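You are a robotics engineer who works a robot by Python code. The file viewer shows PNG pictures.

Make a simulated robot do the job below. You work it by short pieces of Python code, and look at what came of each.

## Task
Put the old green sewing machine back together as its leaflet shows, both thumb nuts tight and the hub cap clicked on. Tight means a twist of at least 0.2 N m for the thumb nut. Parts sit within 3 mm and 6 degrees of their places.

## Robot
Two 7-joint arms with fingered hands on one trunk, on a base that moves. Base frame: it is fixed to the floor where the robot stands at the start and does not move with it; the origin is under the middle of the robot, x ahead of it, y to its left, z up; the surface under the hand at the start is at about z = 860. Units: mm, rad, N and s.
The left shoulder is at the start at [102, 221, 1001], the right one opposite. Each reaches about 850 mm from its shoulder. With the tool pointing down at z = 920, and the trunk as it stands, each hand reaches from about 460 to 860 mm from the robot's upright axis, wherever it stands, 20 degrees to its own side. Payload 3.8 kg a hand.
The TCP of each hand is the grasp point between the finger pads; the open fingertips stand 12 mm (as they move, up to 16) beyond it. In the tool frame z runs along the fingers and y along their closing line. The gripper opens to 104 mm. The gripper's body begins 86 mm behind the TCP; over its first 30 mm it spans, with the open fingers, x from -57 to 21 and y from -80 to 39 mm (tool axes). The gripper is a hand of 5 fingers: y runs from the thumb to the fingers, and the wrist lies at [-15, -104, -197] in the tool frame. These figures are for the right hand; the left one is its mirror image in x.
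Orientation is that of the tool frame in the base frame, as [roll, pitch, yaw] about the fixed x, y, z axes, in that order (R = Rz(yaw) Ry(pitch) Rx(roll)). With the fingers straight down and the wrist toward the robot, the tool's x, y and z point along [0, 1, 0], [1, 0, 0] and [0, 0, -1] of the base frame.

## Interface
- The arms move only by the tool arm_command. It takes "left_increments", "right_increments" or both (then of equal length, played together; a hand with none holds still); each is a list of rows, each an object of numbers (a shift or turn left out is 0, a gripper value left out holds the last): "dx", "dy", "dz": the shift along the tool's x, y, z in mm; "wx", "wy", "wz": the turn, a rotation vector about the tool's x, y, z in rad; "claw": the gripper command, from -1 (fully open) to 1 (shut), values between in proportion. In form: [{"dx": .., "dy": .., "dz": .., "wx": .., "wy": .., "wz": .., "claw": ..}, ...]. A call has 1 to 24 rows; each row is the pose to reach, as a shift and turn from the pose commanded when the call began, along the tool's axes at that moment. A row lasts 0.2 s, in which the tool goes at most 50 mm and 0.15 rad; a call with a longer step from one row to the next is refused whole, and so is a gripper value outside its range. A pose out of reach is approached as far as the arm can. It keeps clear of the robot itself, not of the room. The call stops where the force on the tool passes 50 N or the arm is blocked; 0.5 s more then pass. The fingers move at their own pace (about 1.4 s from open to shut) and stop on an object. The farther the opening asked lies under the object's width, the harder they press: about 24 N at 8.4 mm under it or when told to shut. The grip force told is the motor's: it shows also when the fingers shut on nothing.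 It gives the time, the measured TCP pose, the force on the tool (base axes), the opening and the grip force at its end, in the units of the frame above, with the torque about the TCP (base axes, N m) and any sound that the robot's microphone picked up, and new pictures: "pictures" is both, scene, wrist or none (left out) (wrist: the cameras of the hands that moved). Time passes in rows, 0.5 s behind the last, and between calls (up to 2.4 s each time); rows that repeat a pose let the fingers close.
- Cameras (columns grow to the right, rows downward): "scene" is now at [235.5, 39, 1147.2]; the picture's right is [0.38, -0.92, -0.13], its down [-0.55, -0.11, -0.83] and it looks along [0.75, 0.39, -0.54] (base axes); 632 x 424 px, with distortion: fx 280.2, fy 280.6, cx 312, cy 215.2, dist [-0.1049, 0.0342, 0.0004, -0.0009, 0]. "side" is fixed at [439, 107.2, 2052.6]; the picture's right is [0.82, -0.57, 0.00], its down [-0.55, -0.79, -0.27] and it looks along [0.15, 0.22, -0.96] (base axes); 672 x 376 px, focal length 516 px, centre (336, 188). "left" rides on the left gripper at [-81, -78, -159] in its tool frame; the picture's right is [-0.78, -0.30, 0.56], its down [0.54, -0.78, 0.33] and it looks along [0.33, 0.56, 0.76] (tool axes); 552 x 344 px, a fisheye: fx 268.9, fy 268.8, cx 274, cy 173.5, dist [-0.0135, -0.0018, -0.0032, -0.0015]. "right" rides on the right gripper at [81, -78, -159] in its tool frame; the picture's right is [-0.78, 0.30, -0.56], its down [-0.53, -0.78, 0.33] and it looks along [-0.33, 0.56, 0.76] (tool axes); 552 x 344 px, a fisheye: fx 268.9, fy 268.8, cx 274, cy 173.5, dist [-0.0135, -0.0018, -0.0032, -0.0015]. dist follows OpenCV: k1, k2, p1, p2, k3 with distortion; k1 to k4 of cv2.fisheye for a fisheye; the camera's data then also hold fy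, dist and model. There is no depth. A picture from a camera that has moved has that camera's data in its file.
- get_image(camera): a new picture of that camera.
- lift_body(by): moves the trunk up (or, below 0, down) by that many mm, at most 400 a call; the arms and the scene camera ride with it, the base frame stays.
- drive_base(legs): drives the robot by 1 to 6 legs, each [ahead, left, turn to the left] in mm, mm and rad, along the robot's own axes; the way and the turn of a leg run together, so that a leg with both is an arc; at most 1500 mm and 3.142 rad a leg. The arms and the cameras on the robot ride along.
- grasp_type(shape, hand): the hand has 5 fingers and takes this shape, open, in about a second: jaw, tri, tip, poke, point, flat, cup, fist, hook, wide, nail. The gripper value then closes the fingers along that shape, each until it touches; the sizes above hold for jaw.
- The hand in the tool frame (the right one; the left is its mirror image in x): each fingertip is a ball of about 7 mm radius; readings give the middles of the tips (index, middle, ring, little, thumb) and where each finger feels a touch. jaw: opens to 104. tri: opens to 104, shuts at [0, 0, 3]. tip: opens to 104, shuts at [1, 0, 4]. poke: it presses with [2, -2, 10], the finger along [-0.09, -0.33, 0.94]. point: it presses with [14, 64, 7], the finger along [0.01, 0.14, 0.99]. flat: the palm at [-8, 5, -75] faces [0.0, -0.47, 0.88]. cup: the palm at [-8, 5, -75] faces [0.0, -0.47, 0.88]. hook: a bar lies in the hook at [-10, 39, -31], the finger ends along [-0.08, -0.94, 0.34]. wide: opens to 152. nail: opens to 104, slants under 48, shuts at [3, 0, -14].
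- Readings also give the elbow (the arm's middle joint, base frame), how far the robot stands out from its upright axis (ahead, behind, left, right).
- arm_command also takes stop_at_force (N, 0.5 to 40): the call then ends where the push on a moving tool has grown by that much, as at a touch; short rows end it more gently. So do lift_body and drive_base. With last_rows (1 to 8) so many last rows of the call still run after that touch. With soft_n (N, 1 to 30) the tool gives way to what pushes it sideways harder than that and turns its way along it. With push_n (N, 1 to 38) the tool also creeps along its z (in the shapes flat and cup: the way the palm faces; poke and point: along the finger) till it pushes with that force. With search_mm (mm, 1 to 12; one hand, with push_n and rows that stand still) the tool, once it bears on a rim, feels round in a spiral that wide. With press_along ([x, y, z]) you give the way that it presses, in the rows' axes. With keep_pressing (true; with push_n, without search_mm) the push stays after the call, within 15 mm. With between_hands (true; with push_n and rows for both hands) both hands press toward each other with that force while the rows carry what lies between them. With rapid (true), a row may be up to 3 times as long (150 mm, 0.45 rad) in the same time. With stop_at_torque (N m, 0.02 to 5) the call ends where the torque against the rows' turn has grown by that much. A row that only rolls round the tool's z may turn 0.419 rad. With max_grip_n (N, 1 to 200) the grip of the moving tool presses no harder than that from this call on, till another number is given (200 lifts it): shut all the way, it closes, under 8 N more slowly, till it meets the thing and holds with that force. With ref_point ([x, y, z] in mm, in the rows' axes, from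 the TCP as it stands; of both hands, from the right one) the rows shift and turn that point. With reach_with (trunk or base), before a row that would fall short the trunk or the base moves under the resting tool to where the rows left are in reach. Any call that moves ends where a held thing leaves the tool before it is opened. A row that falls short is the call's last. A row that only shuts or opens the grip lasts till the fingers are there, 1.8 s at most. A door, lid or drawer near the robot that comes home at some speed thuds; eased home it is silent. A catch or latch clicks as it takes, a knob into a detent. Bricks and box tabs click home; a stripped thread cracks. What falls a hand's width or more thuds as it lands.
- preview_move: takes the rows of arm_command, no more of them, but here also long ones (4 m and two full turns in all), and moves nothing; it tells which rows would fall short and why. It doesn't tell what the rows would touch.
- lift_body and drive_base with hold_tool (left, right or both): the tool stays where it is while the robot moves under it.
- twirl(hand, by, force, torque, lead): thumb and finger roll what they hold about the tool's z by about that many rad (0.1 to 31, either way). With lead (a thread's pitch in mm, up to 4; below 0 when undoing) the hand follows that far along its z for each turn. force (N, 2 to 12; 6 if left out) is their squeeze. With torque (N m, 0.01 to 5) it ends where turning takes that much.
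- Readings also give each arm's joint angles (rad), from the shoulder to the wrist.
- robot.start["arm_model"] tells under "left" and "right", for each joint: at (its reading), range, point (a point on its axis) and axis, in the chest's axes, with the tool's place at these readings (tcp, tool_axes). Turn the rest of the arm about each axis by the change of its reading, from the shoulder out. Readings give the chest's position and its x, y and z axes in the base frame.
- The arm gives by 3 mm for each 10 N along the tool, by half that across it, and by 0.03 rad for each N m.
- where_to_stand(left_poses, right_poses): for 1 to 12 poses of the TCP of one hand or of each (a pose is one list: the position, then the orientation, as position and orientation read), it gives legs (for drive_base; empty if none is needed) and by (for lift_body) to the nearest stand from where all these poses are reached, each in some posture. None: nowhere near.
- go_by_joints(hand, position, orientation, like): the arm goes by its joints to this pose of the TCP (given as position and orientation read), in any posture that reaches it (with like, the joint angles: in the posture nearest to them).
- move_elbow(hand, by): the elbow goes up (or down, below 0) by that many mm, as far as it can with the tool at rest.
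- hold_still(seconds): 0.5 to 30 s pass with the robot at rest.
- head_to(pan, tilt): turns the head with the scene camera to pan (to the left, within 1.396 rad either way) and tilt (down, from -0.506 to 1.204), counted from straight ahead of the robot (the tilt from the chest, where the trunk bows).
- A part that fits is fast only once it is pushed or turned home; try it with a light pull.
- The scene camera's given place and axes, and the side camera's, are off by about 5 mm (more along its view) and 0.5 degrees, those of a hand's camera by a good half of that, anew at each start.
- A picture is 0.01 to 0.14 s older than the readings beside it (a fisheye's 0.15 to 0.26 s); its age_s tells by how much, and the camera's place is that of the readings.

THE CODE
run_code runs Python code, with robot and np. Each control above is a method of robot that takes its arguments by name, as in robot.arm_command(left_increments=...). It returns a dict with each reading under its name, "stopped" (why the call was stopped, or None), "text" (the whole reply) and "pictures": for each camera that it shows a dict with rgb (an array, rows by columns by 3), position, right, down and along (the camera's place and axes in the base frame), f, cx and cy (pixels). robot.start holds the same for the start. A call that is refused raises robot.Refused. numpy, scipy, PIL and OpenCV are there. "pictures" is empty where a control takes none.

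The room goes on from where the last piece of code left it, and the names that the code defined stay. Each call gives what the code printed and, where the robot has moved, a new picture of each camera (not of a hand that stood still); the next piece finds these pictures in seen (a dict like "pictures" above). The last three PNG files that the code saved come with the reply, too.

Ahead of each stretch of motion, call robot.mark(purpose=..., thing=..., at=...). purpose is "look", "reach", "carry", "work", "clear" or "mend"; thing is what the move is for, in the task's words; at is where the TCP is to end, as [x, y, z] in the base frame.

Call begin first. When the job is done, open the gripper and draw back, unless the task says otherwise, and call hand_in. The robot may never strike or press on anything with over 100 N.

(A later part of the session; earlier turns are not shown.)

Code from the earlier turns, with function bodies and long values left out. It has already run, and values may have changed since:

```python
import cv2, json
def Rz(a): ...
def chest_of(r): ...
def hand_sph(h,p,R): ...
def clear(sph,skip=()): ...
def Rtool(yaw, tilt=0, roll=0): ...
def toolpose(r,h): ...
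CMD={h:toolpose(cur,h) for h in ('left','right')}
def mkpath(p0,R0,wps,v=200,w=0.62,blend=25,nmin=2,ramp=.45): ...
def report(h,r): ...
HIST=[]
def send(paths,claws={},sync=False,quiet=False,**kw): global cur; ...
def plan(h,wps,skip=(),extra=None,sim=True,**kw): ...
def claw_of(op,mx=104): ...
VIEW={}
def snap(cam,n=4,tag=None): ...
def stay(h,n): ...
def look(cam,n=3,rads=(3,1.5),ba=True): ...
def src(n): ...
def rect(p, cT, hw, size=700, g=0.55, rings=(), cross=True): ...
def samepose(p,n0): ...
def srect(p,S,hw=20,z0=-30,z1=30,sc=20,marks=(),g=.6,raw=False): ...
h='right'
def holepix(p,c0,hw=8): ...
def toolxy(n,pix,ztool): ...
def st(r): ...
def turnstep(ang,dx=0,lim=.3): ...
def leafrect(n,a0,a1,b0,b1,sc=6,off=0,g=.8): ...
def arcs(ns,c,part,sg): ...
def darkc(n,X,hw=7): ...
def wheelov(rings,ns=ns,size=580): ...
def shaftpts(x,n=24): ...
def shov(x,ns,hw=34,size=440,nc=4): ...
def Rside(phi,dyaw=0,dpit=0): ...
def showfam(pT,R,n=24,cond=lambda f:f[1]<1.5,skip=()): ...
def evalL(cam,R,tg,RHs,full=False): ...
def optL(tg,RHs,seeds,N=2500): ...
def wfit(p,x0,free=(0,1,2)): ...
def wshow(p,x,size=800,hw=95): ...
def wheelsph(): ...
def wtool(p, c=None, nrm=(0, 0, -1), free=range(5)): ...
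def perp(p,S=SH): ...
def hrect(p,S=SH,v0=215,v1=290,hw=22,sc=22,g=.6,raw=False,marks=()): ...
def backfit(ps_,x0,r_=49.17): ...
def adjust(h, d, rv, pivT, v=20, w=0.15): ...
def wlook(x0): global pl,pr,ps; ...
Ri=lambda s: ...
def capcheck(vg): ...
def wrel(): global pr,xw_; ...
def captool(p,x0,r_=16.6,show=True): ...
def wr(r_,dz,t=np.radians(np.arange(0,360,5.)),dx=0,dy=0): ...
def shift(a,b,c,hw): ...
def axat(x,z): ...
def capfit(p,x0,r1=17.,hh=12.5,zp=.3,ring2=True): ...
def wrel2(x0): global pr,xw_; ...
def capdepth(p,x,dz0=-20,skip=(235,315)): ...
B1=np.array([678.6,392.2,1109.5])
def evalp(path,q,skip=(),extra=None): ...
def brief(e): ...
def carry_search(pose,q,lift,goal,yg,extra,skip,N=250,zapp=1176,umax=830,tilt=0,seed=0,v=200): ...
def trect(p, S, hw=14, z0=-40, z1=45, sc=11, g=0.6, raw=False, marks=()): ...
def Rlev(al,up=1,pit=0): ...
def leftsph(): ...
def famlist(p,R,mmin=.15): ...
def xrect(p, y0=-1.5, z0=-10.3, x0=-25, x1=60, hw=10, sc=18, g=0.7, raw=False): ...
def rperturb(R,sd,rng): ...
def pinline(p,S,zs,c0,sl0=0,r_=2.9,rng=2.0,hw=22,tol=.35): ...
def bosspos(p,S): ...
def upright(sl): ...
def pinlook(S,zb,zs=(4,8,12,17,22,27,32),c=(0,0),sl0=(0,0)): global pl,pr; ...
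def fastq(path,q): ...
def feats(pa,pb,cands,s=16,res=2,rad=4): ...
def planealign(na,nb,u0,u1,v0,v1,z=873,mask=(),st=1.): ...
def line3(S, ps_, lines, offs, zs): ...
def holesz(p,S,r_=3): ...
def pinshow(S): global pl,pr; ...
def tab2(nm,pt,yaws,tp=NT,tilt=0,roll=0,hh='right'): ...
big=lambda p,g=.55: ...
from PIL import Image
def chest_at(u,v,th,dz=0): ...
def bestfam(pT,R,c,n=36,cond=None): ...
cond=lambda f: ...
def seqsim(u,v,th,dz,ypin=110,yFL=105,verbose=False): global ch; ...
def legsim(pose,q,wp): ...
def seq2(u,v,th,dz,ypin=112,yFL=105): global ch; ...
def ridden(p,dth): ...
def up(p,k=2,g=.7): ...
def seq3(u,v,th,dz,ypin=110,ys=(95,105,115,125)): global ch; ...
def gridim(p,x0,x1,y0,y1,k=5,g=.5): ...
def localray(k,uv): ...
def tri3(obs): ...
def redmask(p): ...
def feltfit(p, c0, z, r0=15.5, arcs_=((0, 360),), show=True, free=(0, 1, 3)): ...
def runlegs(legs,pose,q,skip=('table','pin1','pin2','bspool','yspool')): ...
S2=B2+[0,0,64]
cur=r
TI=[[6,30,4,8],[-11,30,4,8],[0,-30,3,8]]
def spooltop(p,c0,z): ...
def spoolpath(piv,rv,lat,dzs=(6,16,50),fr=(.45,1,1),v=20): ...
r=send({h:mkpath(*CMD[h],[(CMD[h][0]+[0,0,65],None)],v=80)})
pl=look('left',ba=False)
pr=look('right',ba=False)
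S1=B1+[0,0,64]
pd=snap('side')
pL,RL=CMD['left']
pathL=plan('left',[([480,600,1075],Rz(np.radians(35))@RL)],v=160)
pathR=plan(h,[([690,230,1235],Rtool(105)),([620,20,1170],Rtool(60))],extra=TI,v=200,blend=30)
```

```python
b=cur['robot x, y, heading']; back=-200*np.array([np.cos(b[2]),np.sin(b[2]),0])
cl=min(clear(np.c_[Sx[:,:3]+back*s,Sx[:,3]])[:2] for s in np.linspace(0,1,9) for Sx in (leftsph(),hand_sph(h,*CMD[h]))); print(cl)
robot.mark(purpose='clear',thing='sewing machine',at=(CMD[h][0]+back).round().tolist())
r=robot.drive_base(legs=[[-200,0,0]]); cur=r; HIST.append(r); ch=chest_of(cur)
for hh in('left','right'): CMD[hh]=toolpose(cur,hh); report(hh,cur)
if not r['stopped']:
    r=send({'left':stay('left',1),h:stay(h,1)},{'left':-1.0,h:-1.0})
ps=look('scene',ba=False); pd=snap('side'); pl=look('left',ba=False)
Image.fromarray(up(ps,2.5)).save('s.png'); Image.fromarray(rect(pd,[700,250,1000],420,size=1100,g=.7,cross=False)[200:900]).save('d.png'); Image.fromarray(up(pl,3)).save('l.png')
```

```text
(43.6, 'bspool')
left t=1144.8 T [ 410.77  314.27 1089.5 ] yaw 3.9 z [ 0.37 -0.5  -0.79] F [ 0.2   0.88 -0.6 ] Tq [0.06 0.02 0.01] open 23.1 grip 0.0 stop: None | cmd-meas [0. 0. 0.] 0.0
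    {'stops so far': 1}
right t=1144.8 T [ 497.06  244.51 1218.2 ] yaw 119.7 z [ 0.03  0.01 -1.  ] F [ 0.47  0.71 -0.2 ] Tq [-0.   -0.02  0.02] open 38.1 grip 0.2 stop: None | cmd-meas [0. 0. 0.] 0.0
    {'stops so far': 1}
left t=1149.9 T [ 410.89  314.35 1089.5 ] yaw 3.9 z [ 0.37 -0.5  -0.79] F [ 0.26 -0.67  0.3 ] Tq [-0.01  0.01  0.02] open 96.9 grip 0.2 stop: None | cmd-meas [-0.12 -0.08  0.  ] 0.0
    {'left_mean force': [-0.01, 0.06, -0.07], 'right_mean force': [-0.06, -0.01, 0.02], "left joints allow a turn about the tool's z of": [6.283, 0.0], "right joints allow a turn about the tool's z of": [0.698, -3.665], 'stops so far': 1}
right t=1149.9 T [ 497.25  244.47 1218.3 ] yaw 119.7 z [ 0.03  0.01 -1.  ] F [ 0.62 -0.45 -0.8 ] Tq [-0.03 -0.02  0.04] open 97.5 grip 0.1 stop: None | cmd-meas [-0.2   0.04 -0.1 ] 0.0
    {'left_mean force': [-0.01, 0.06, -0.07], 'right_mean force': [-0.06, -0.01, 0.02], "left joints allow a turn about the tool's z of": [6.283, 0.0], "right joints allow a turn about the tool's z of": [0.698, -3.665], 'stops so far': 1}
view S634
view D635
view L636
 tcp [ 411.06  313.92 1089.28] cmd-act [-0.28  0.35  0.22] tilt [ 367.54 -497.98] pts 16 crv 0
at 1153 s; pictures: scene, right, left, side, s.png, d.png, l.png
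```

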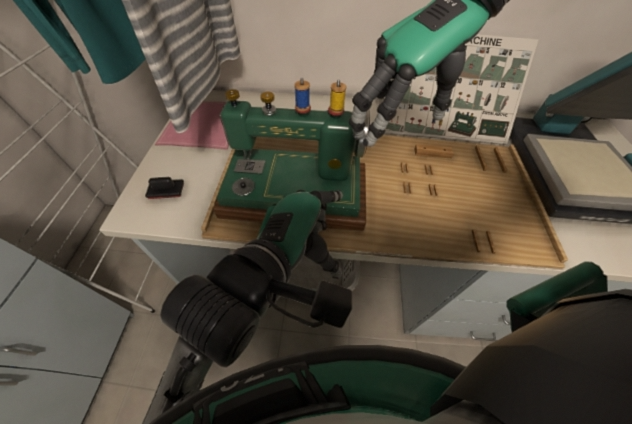

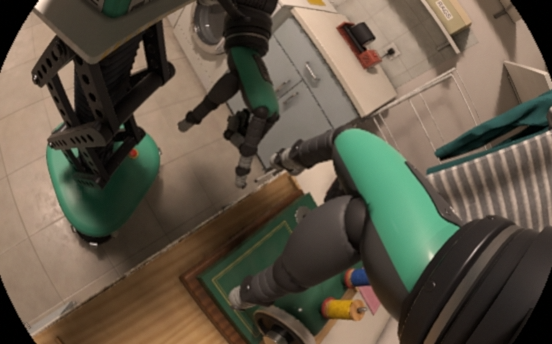

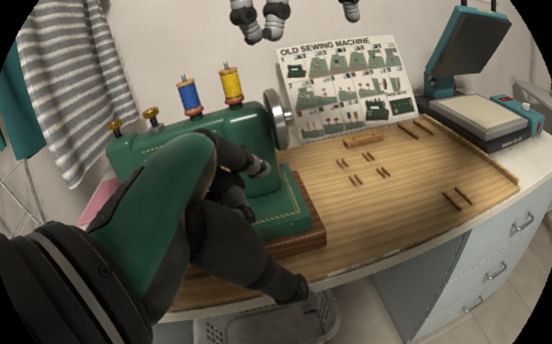

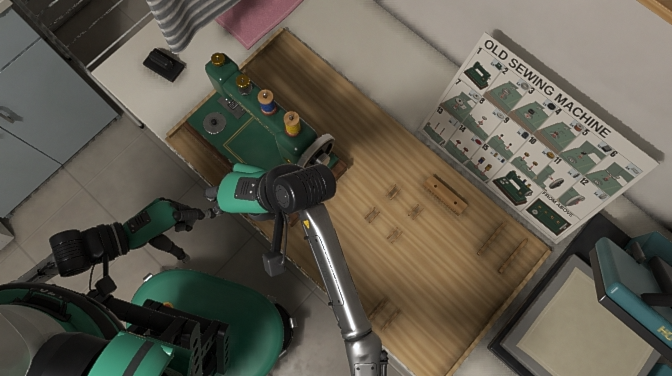

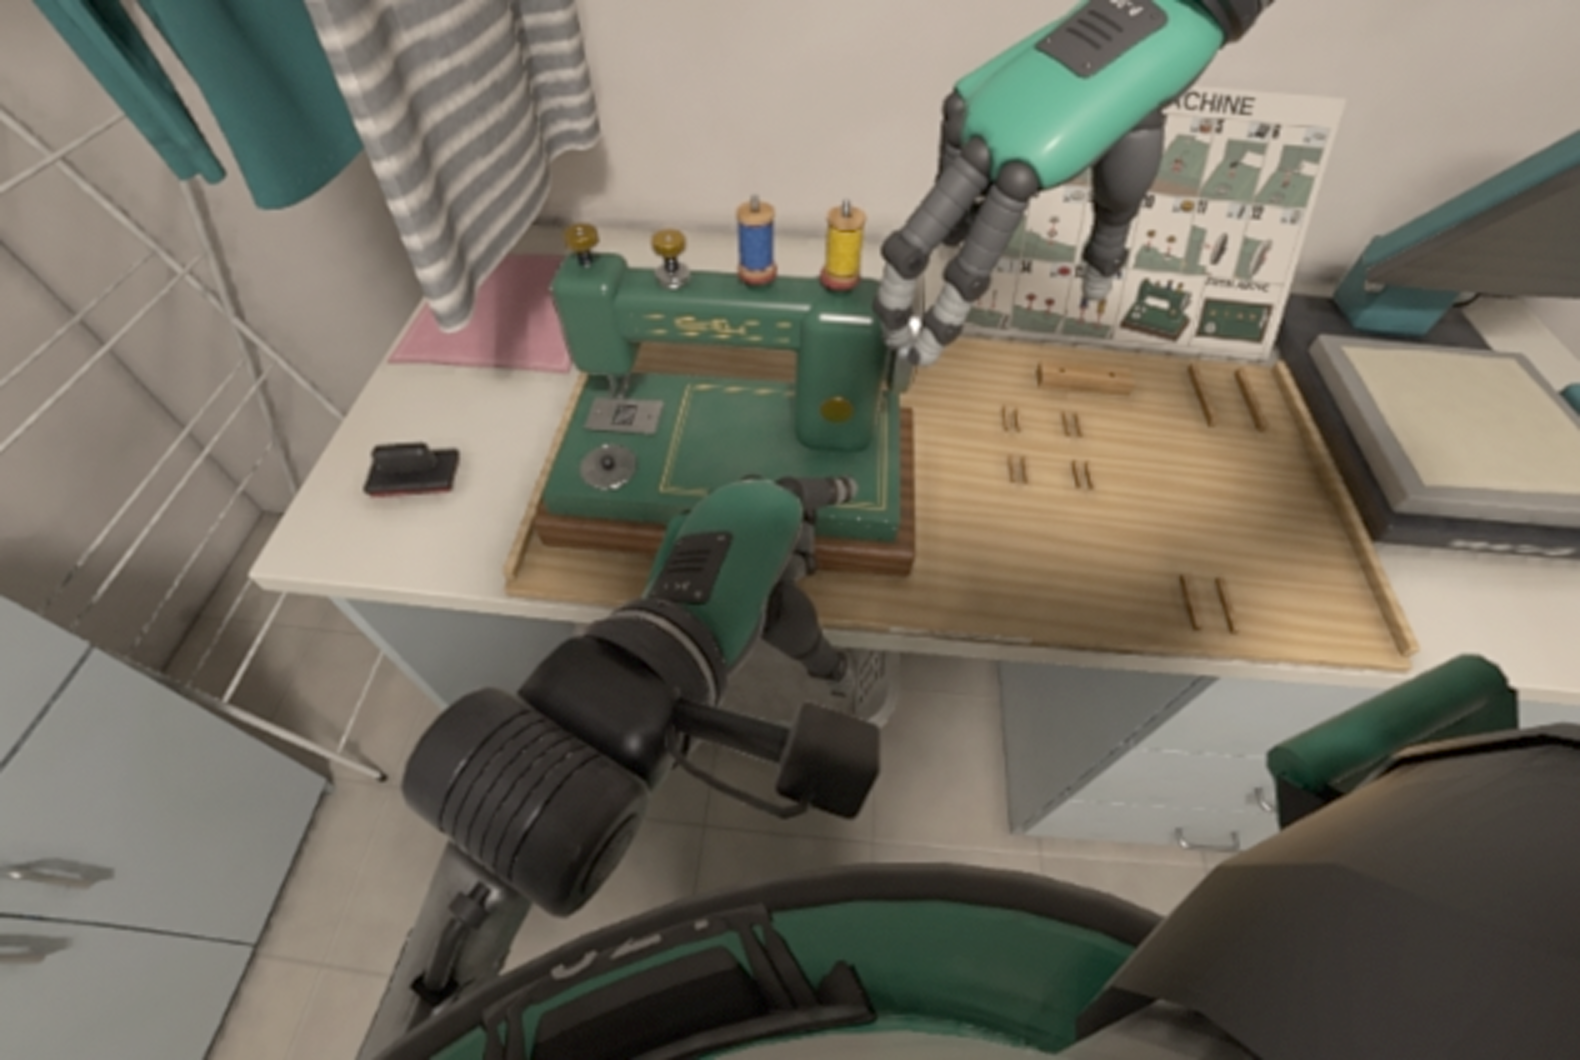

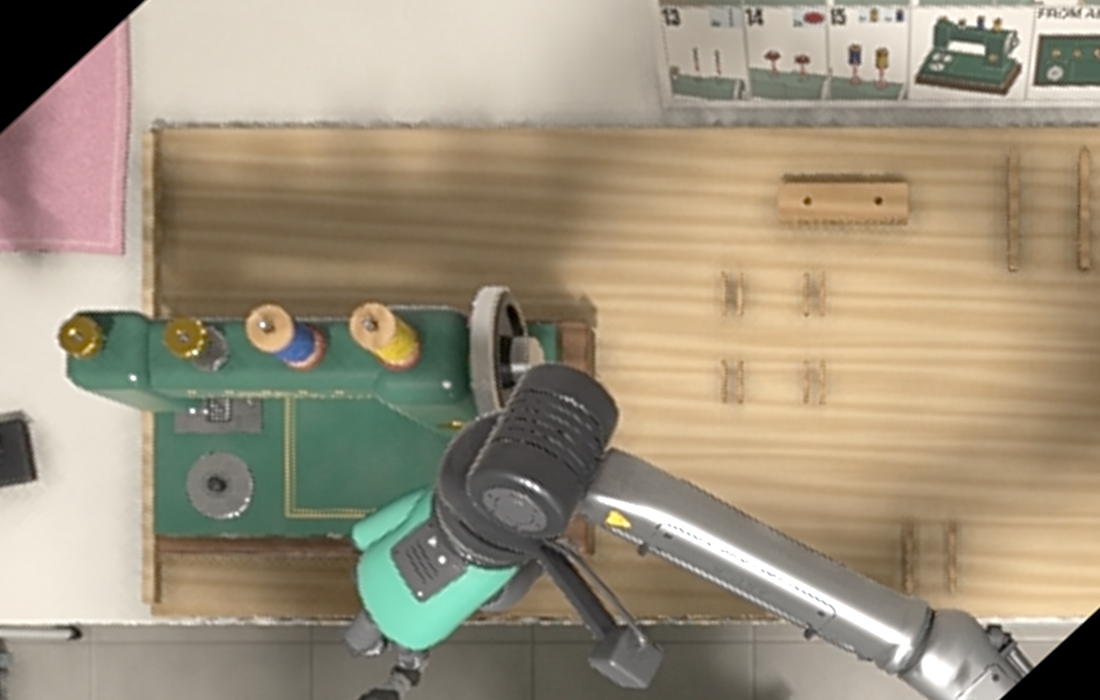

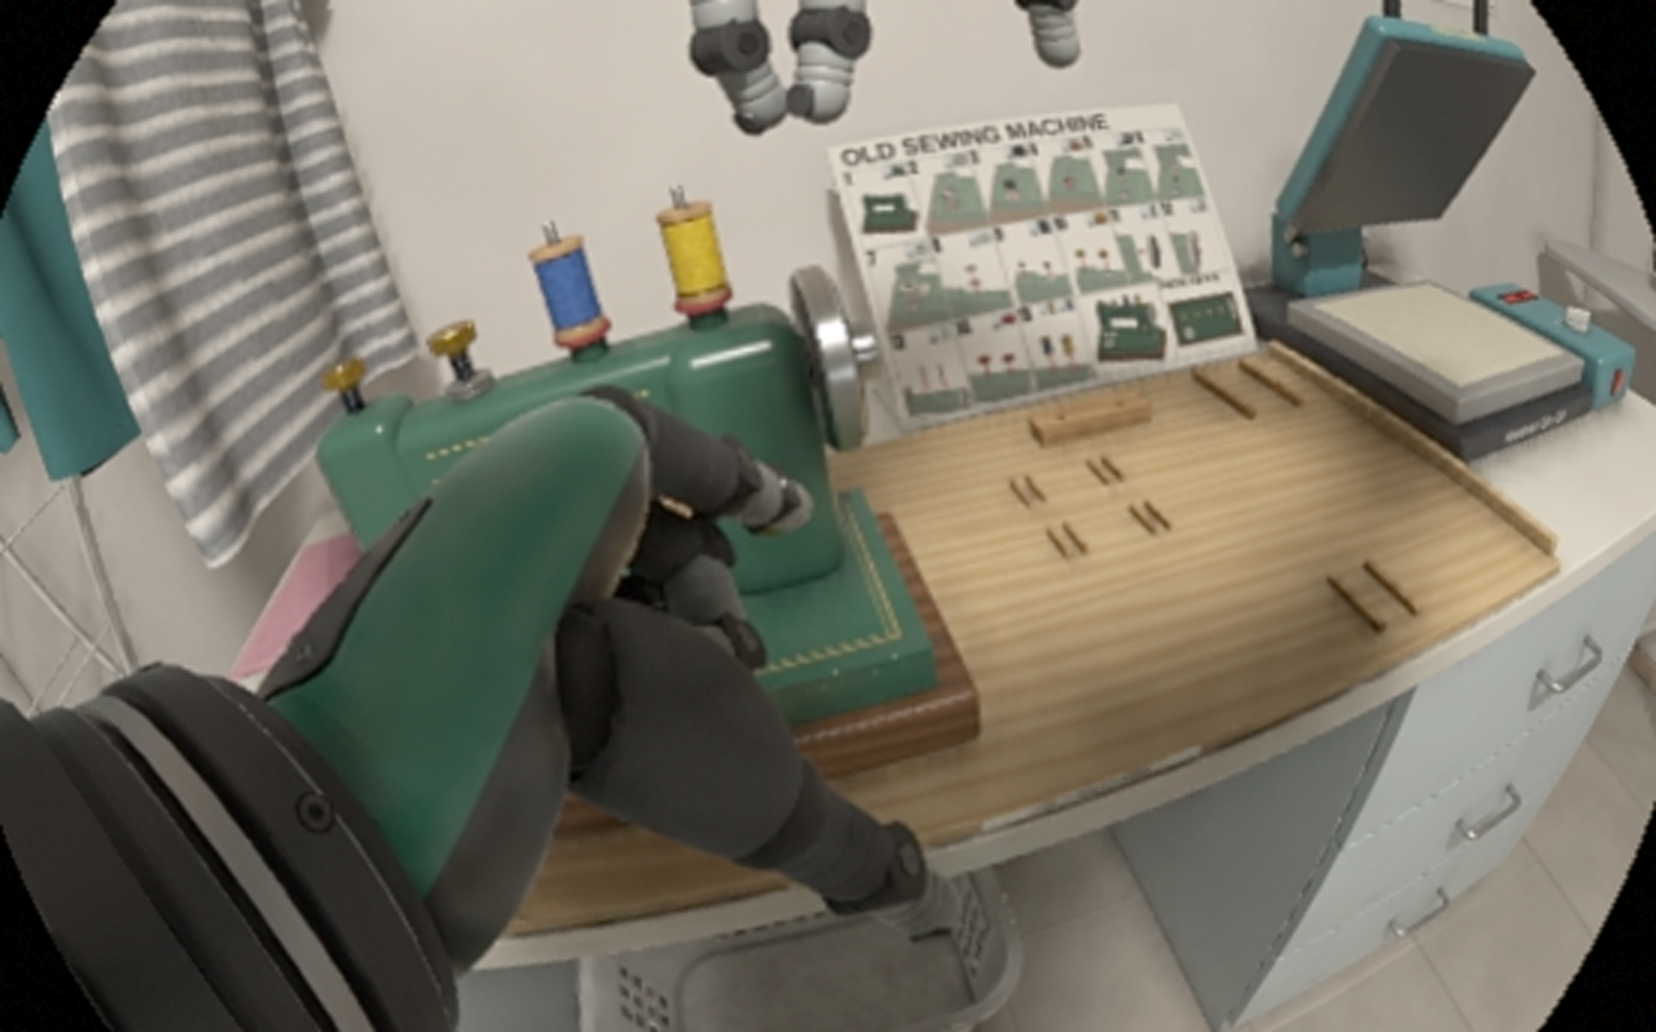

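```python
ims=[]
for k_ in ('S223',pl['name'],ps['name']):
    im=rect(VIEW[k_],[700,400,250],350,size=560,g=.5,cross=False); k=559/2/350
    px=lambda u,v:(int(279.5-k*(v-400)),int(279.5-k*(u-700)))
    cv2.line(im,px(615,50),px(615,750),(0,255,255),1); cv2.line(im,px(400,160),px(1000,160),(0,255,255),1); ims.append(im)
Image.fromarray(np.hstack(ims)).save('a.png')
```

```text
at 1153 s; pictures: a.png
```

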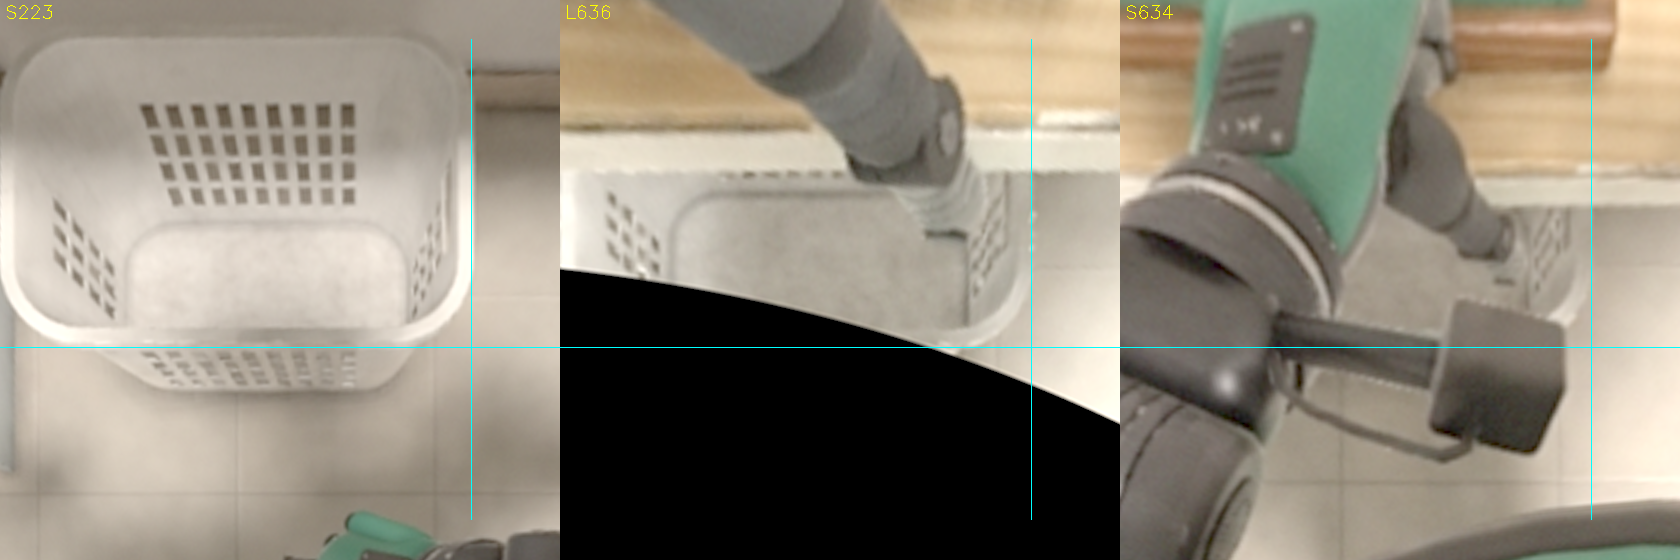

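Request:
hand_in()

```text
Handed in.
```

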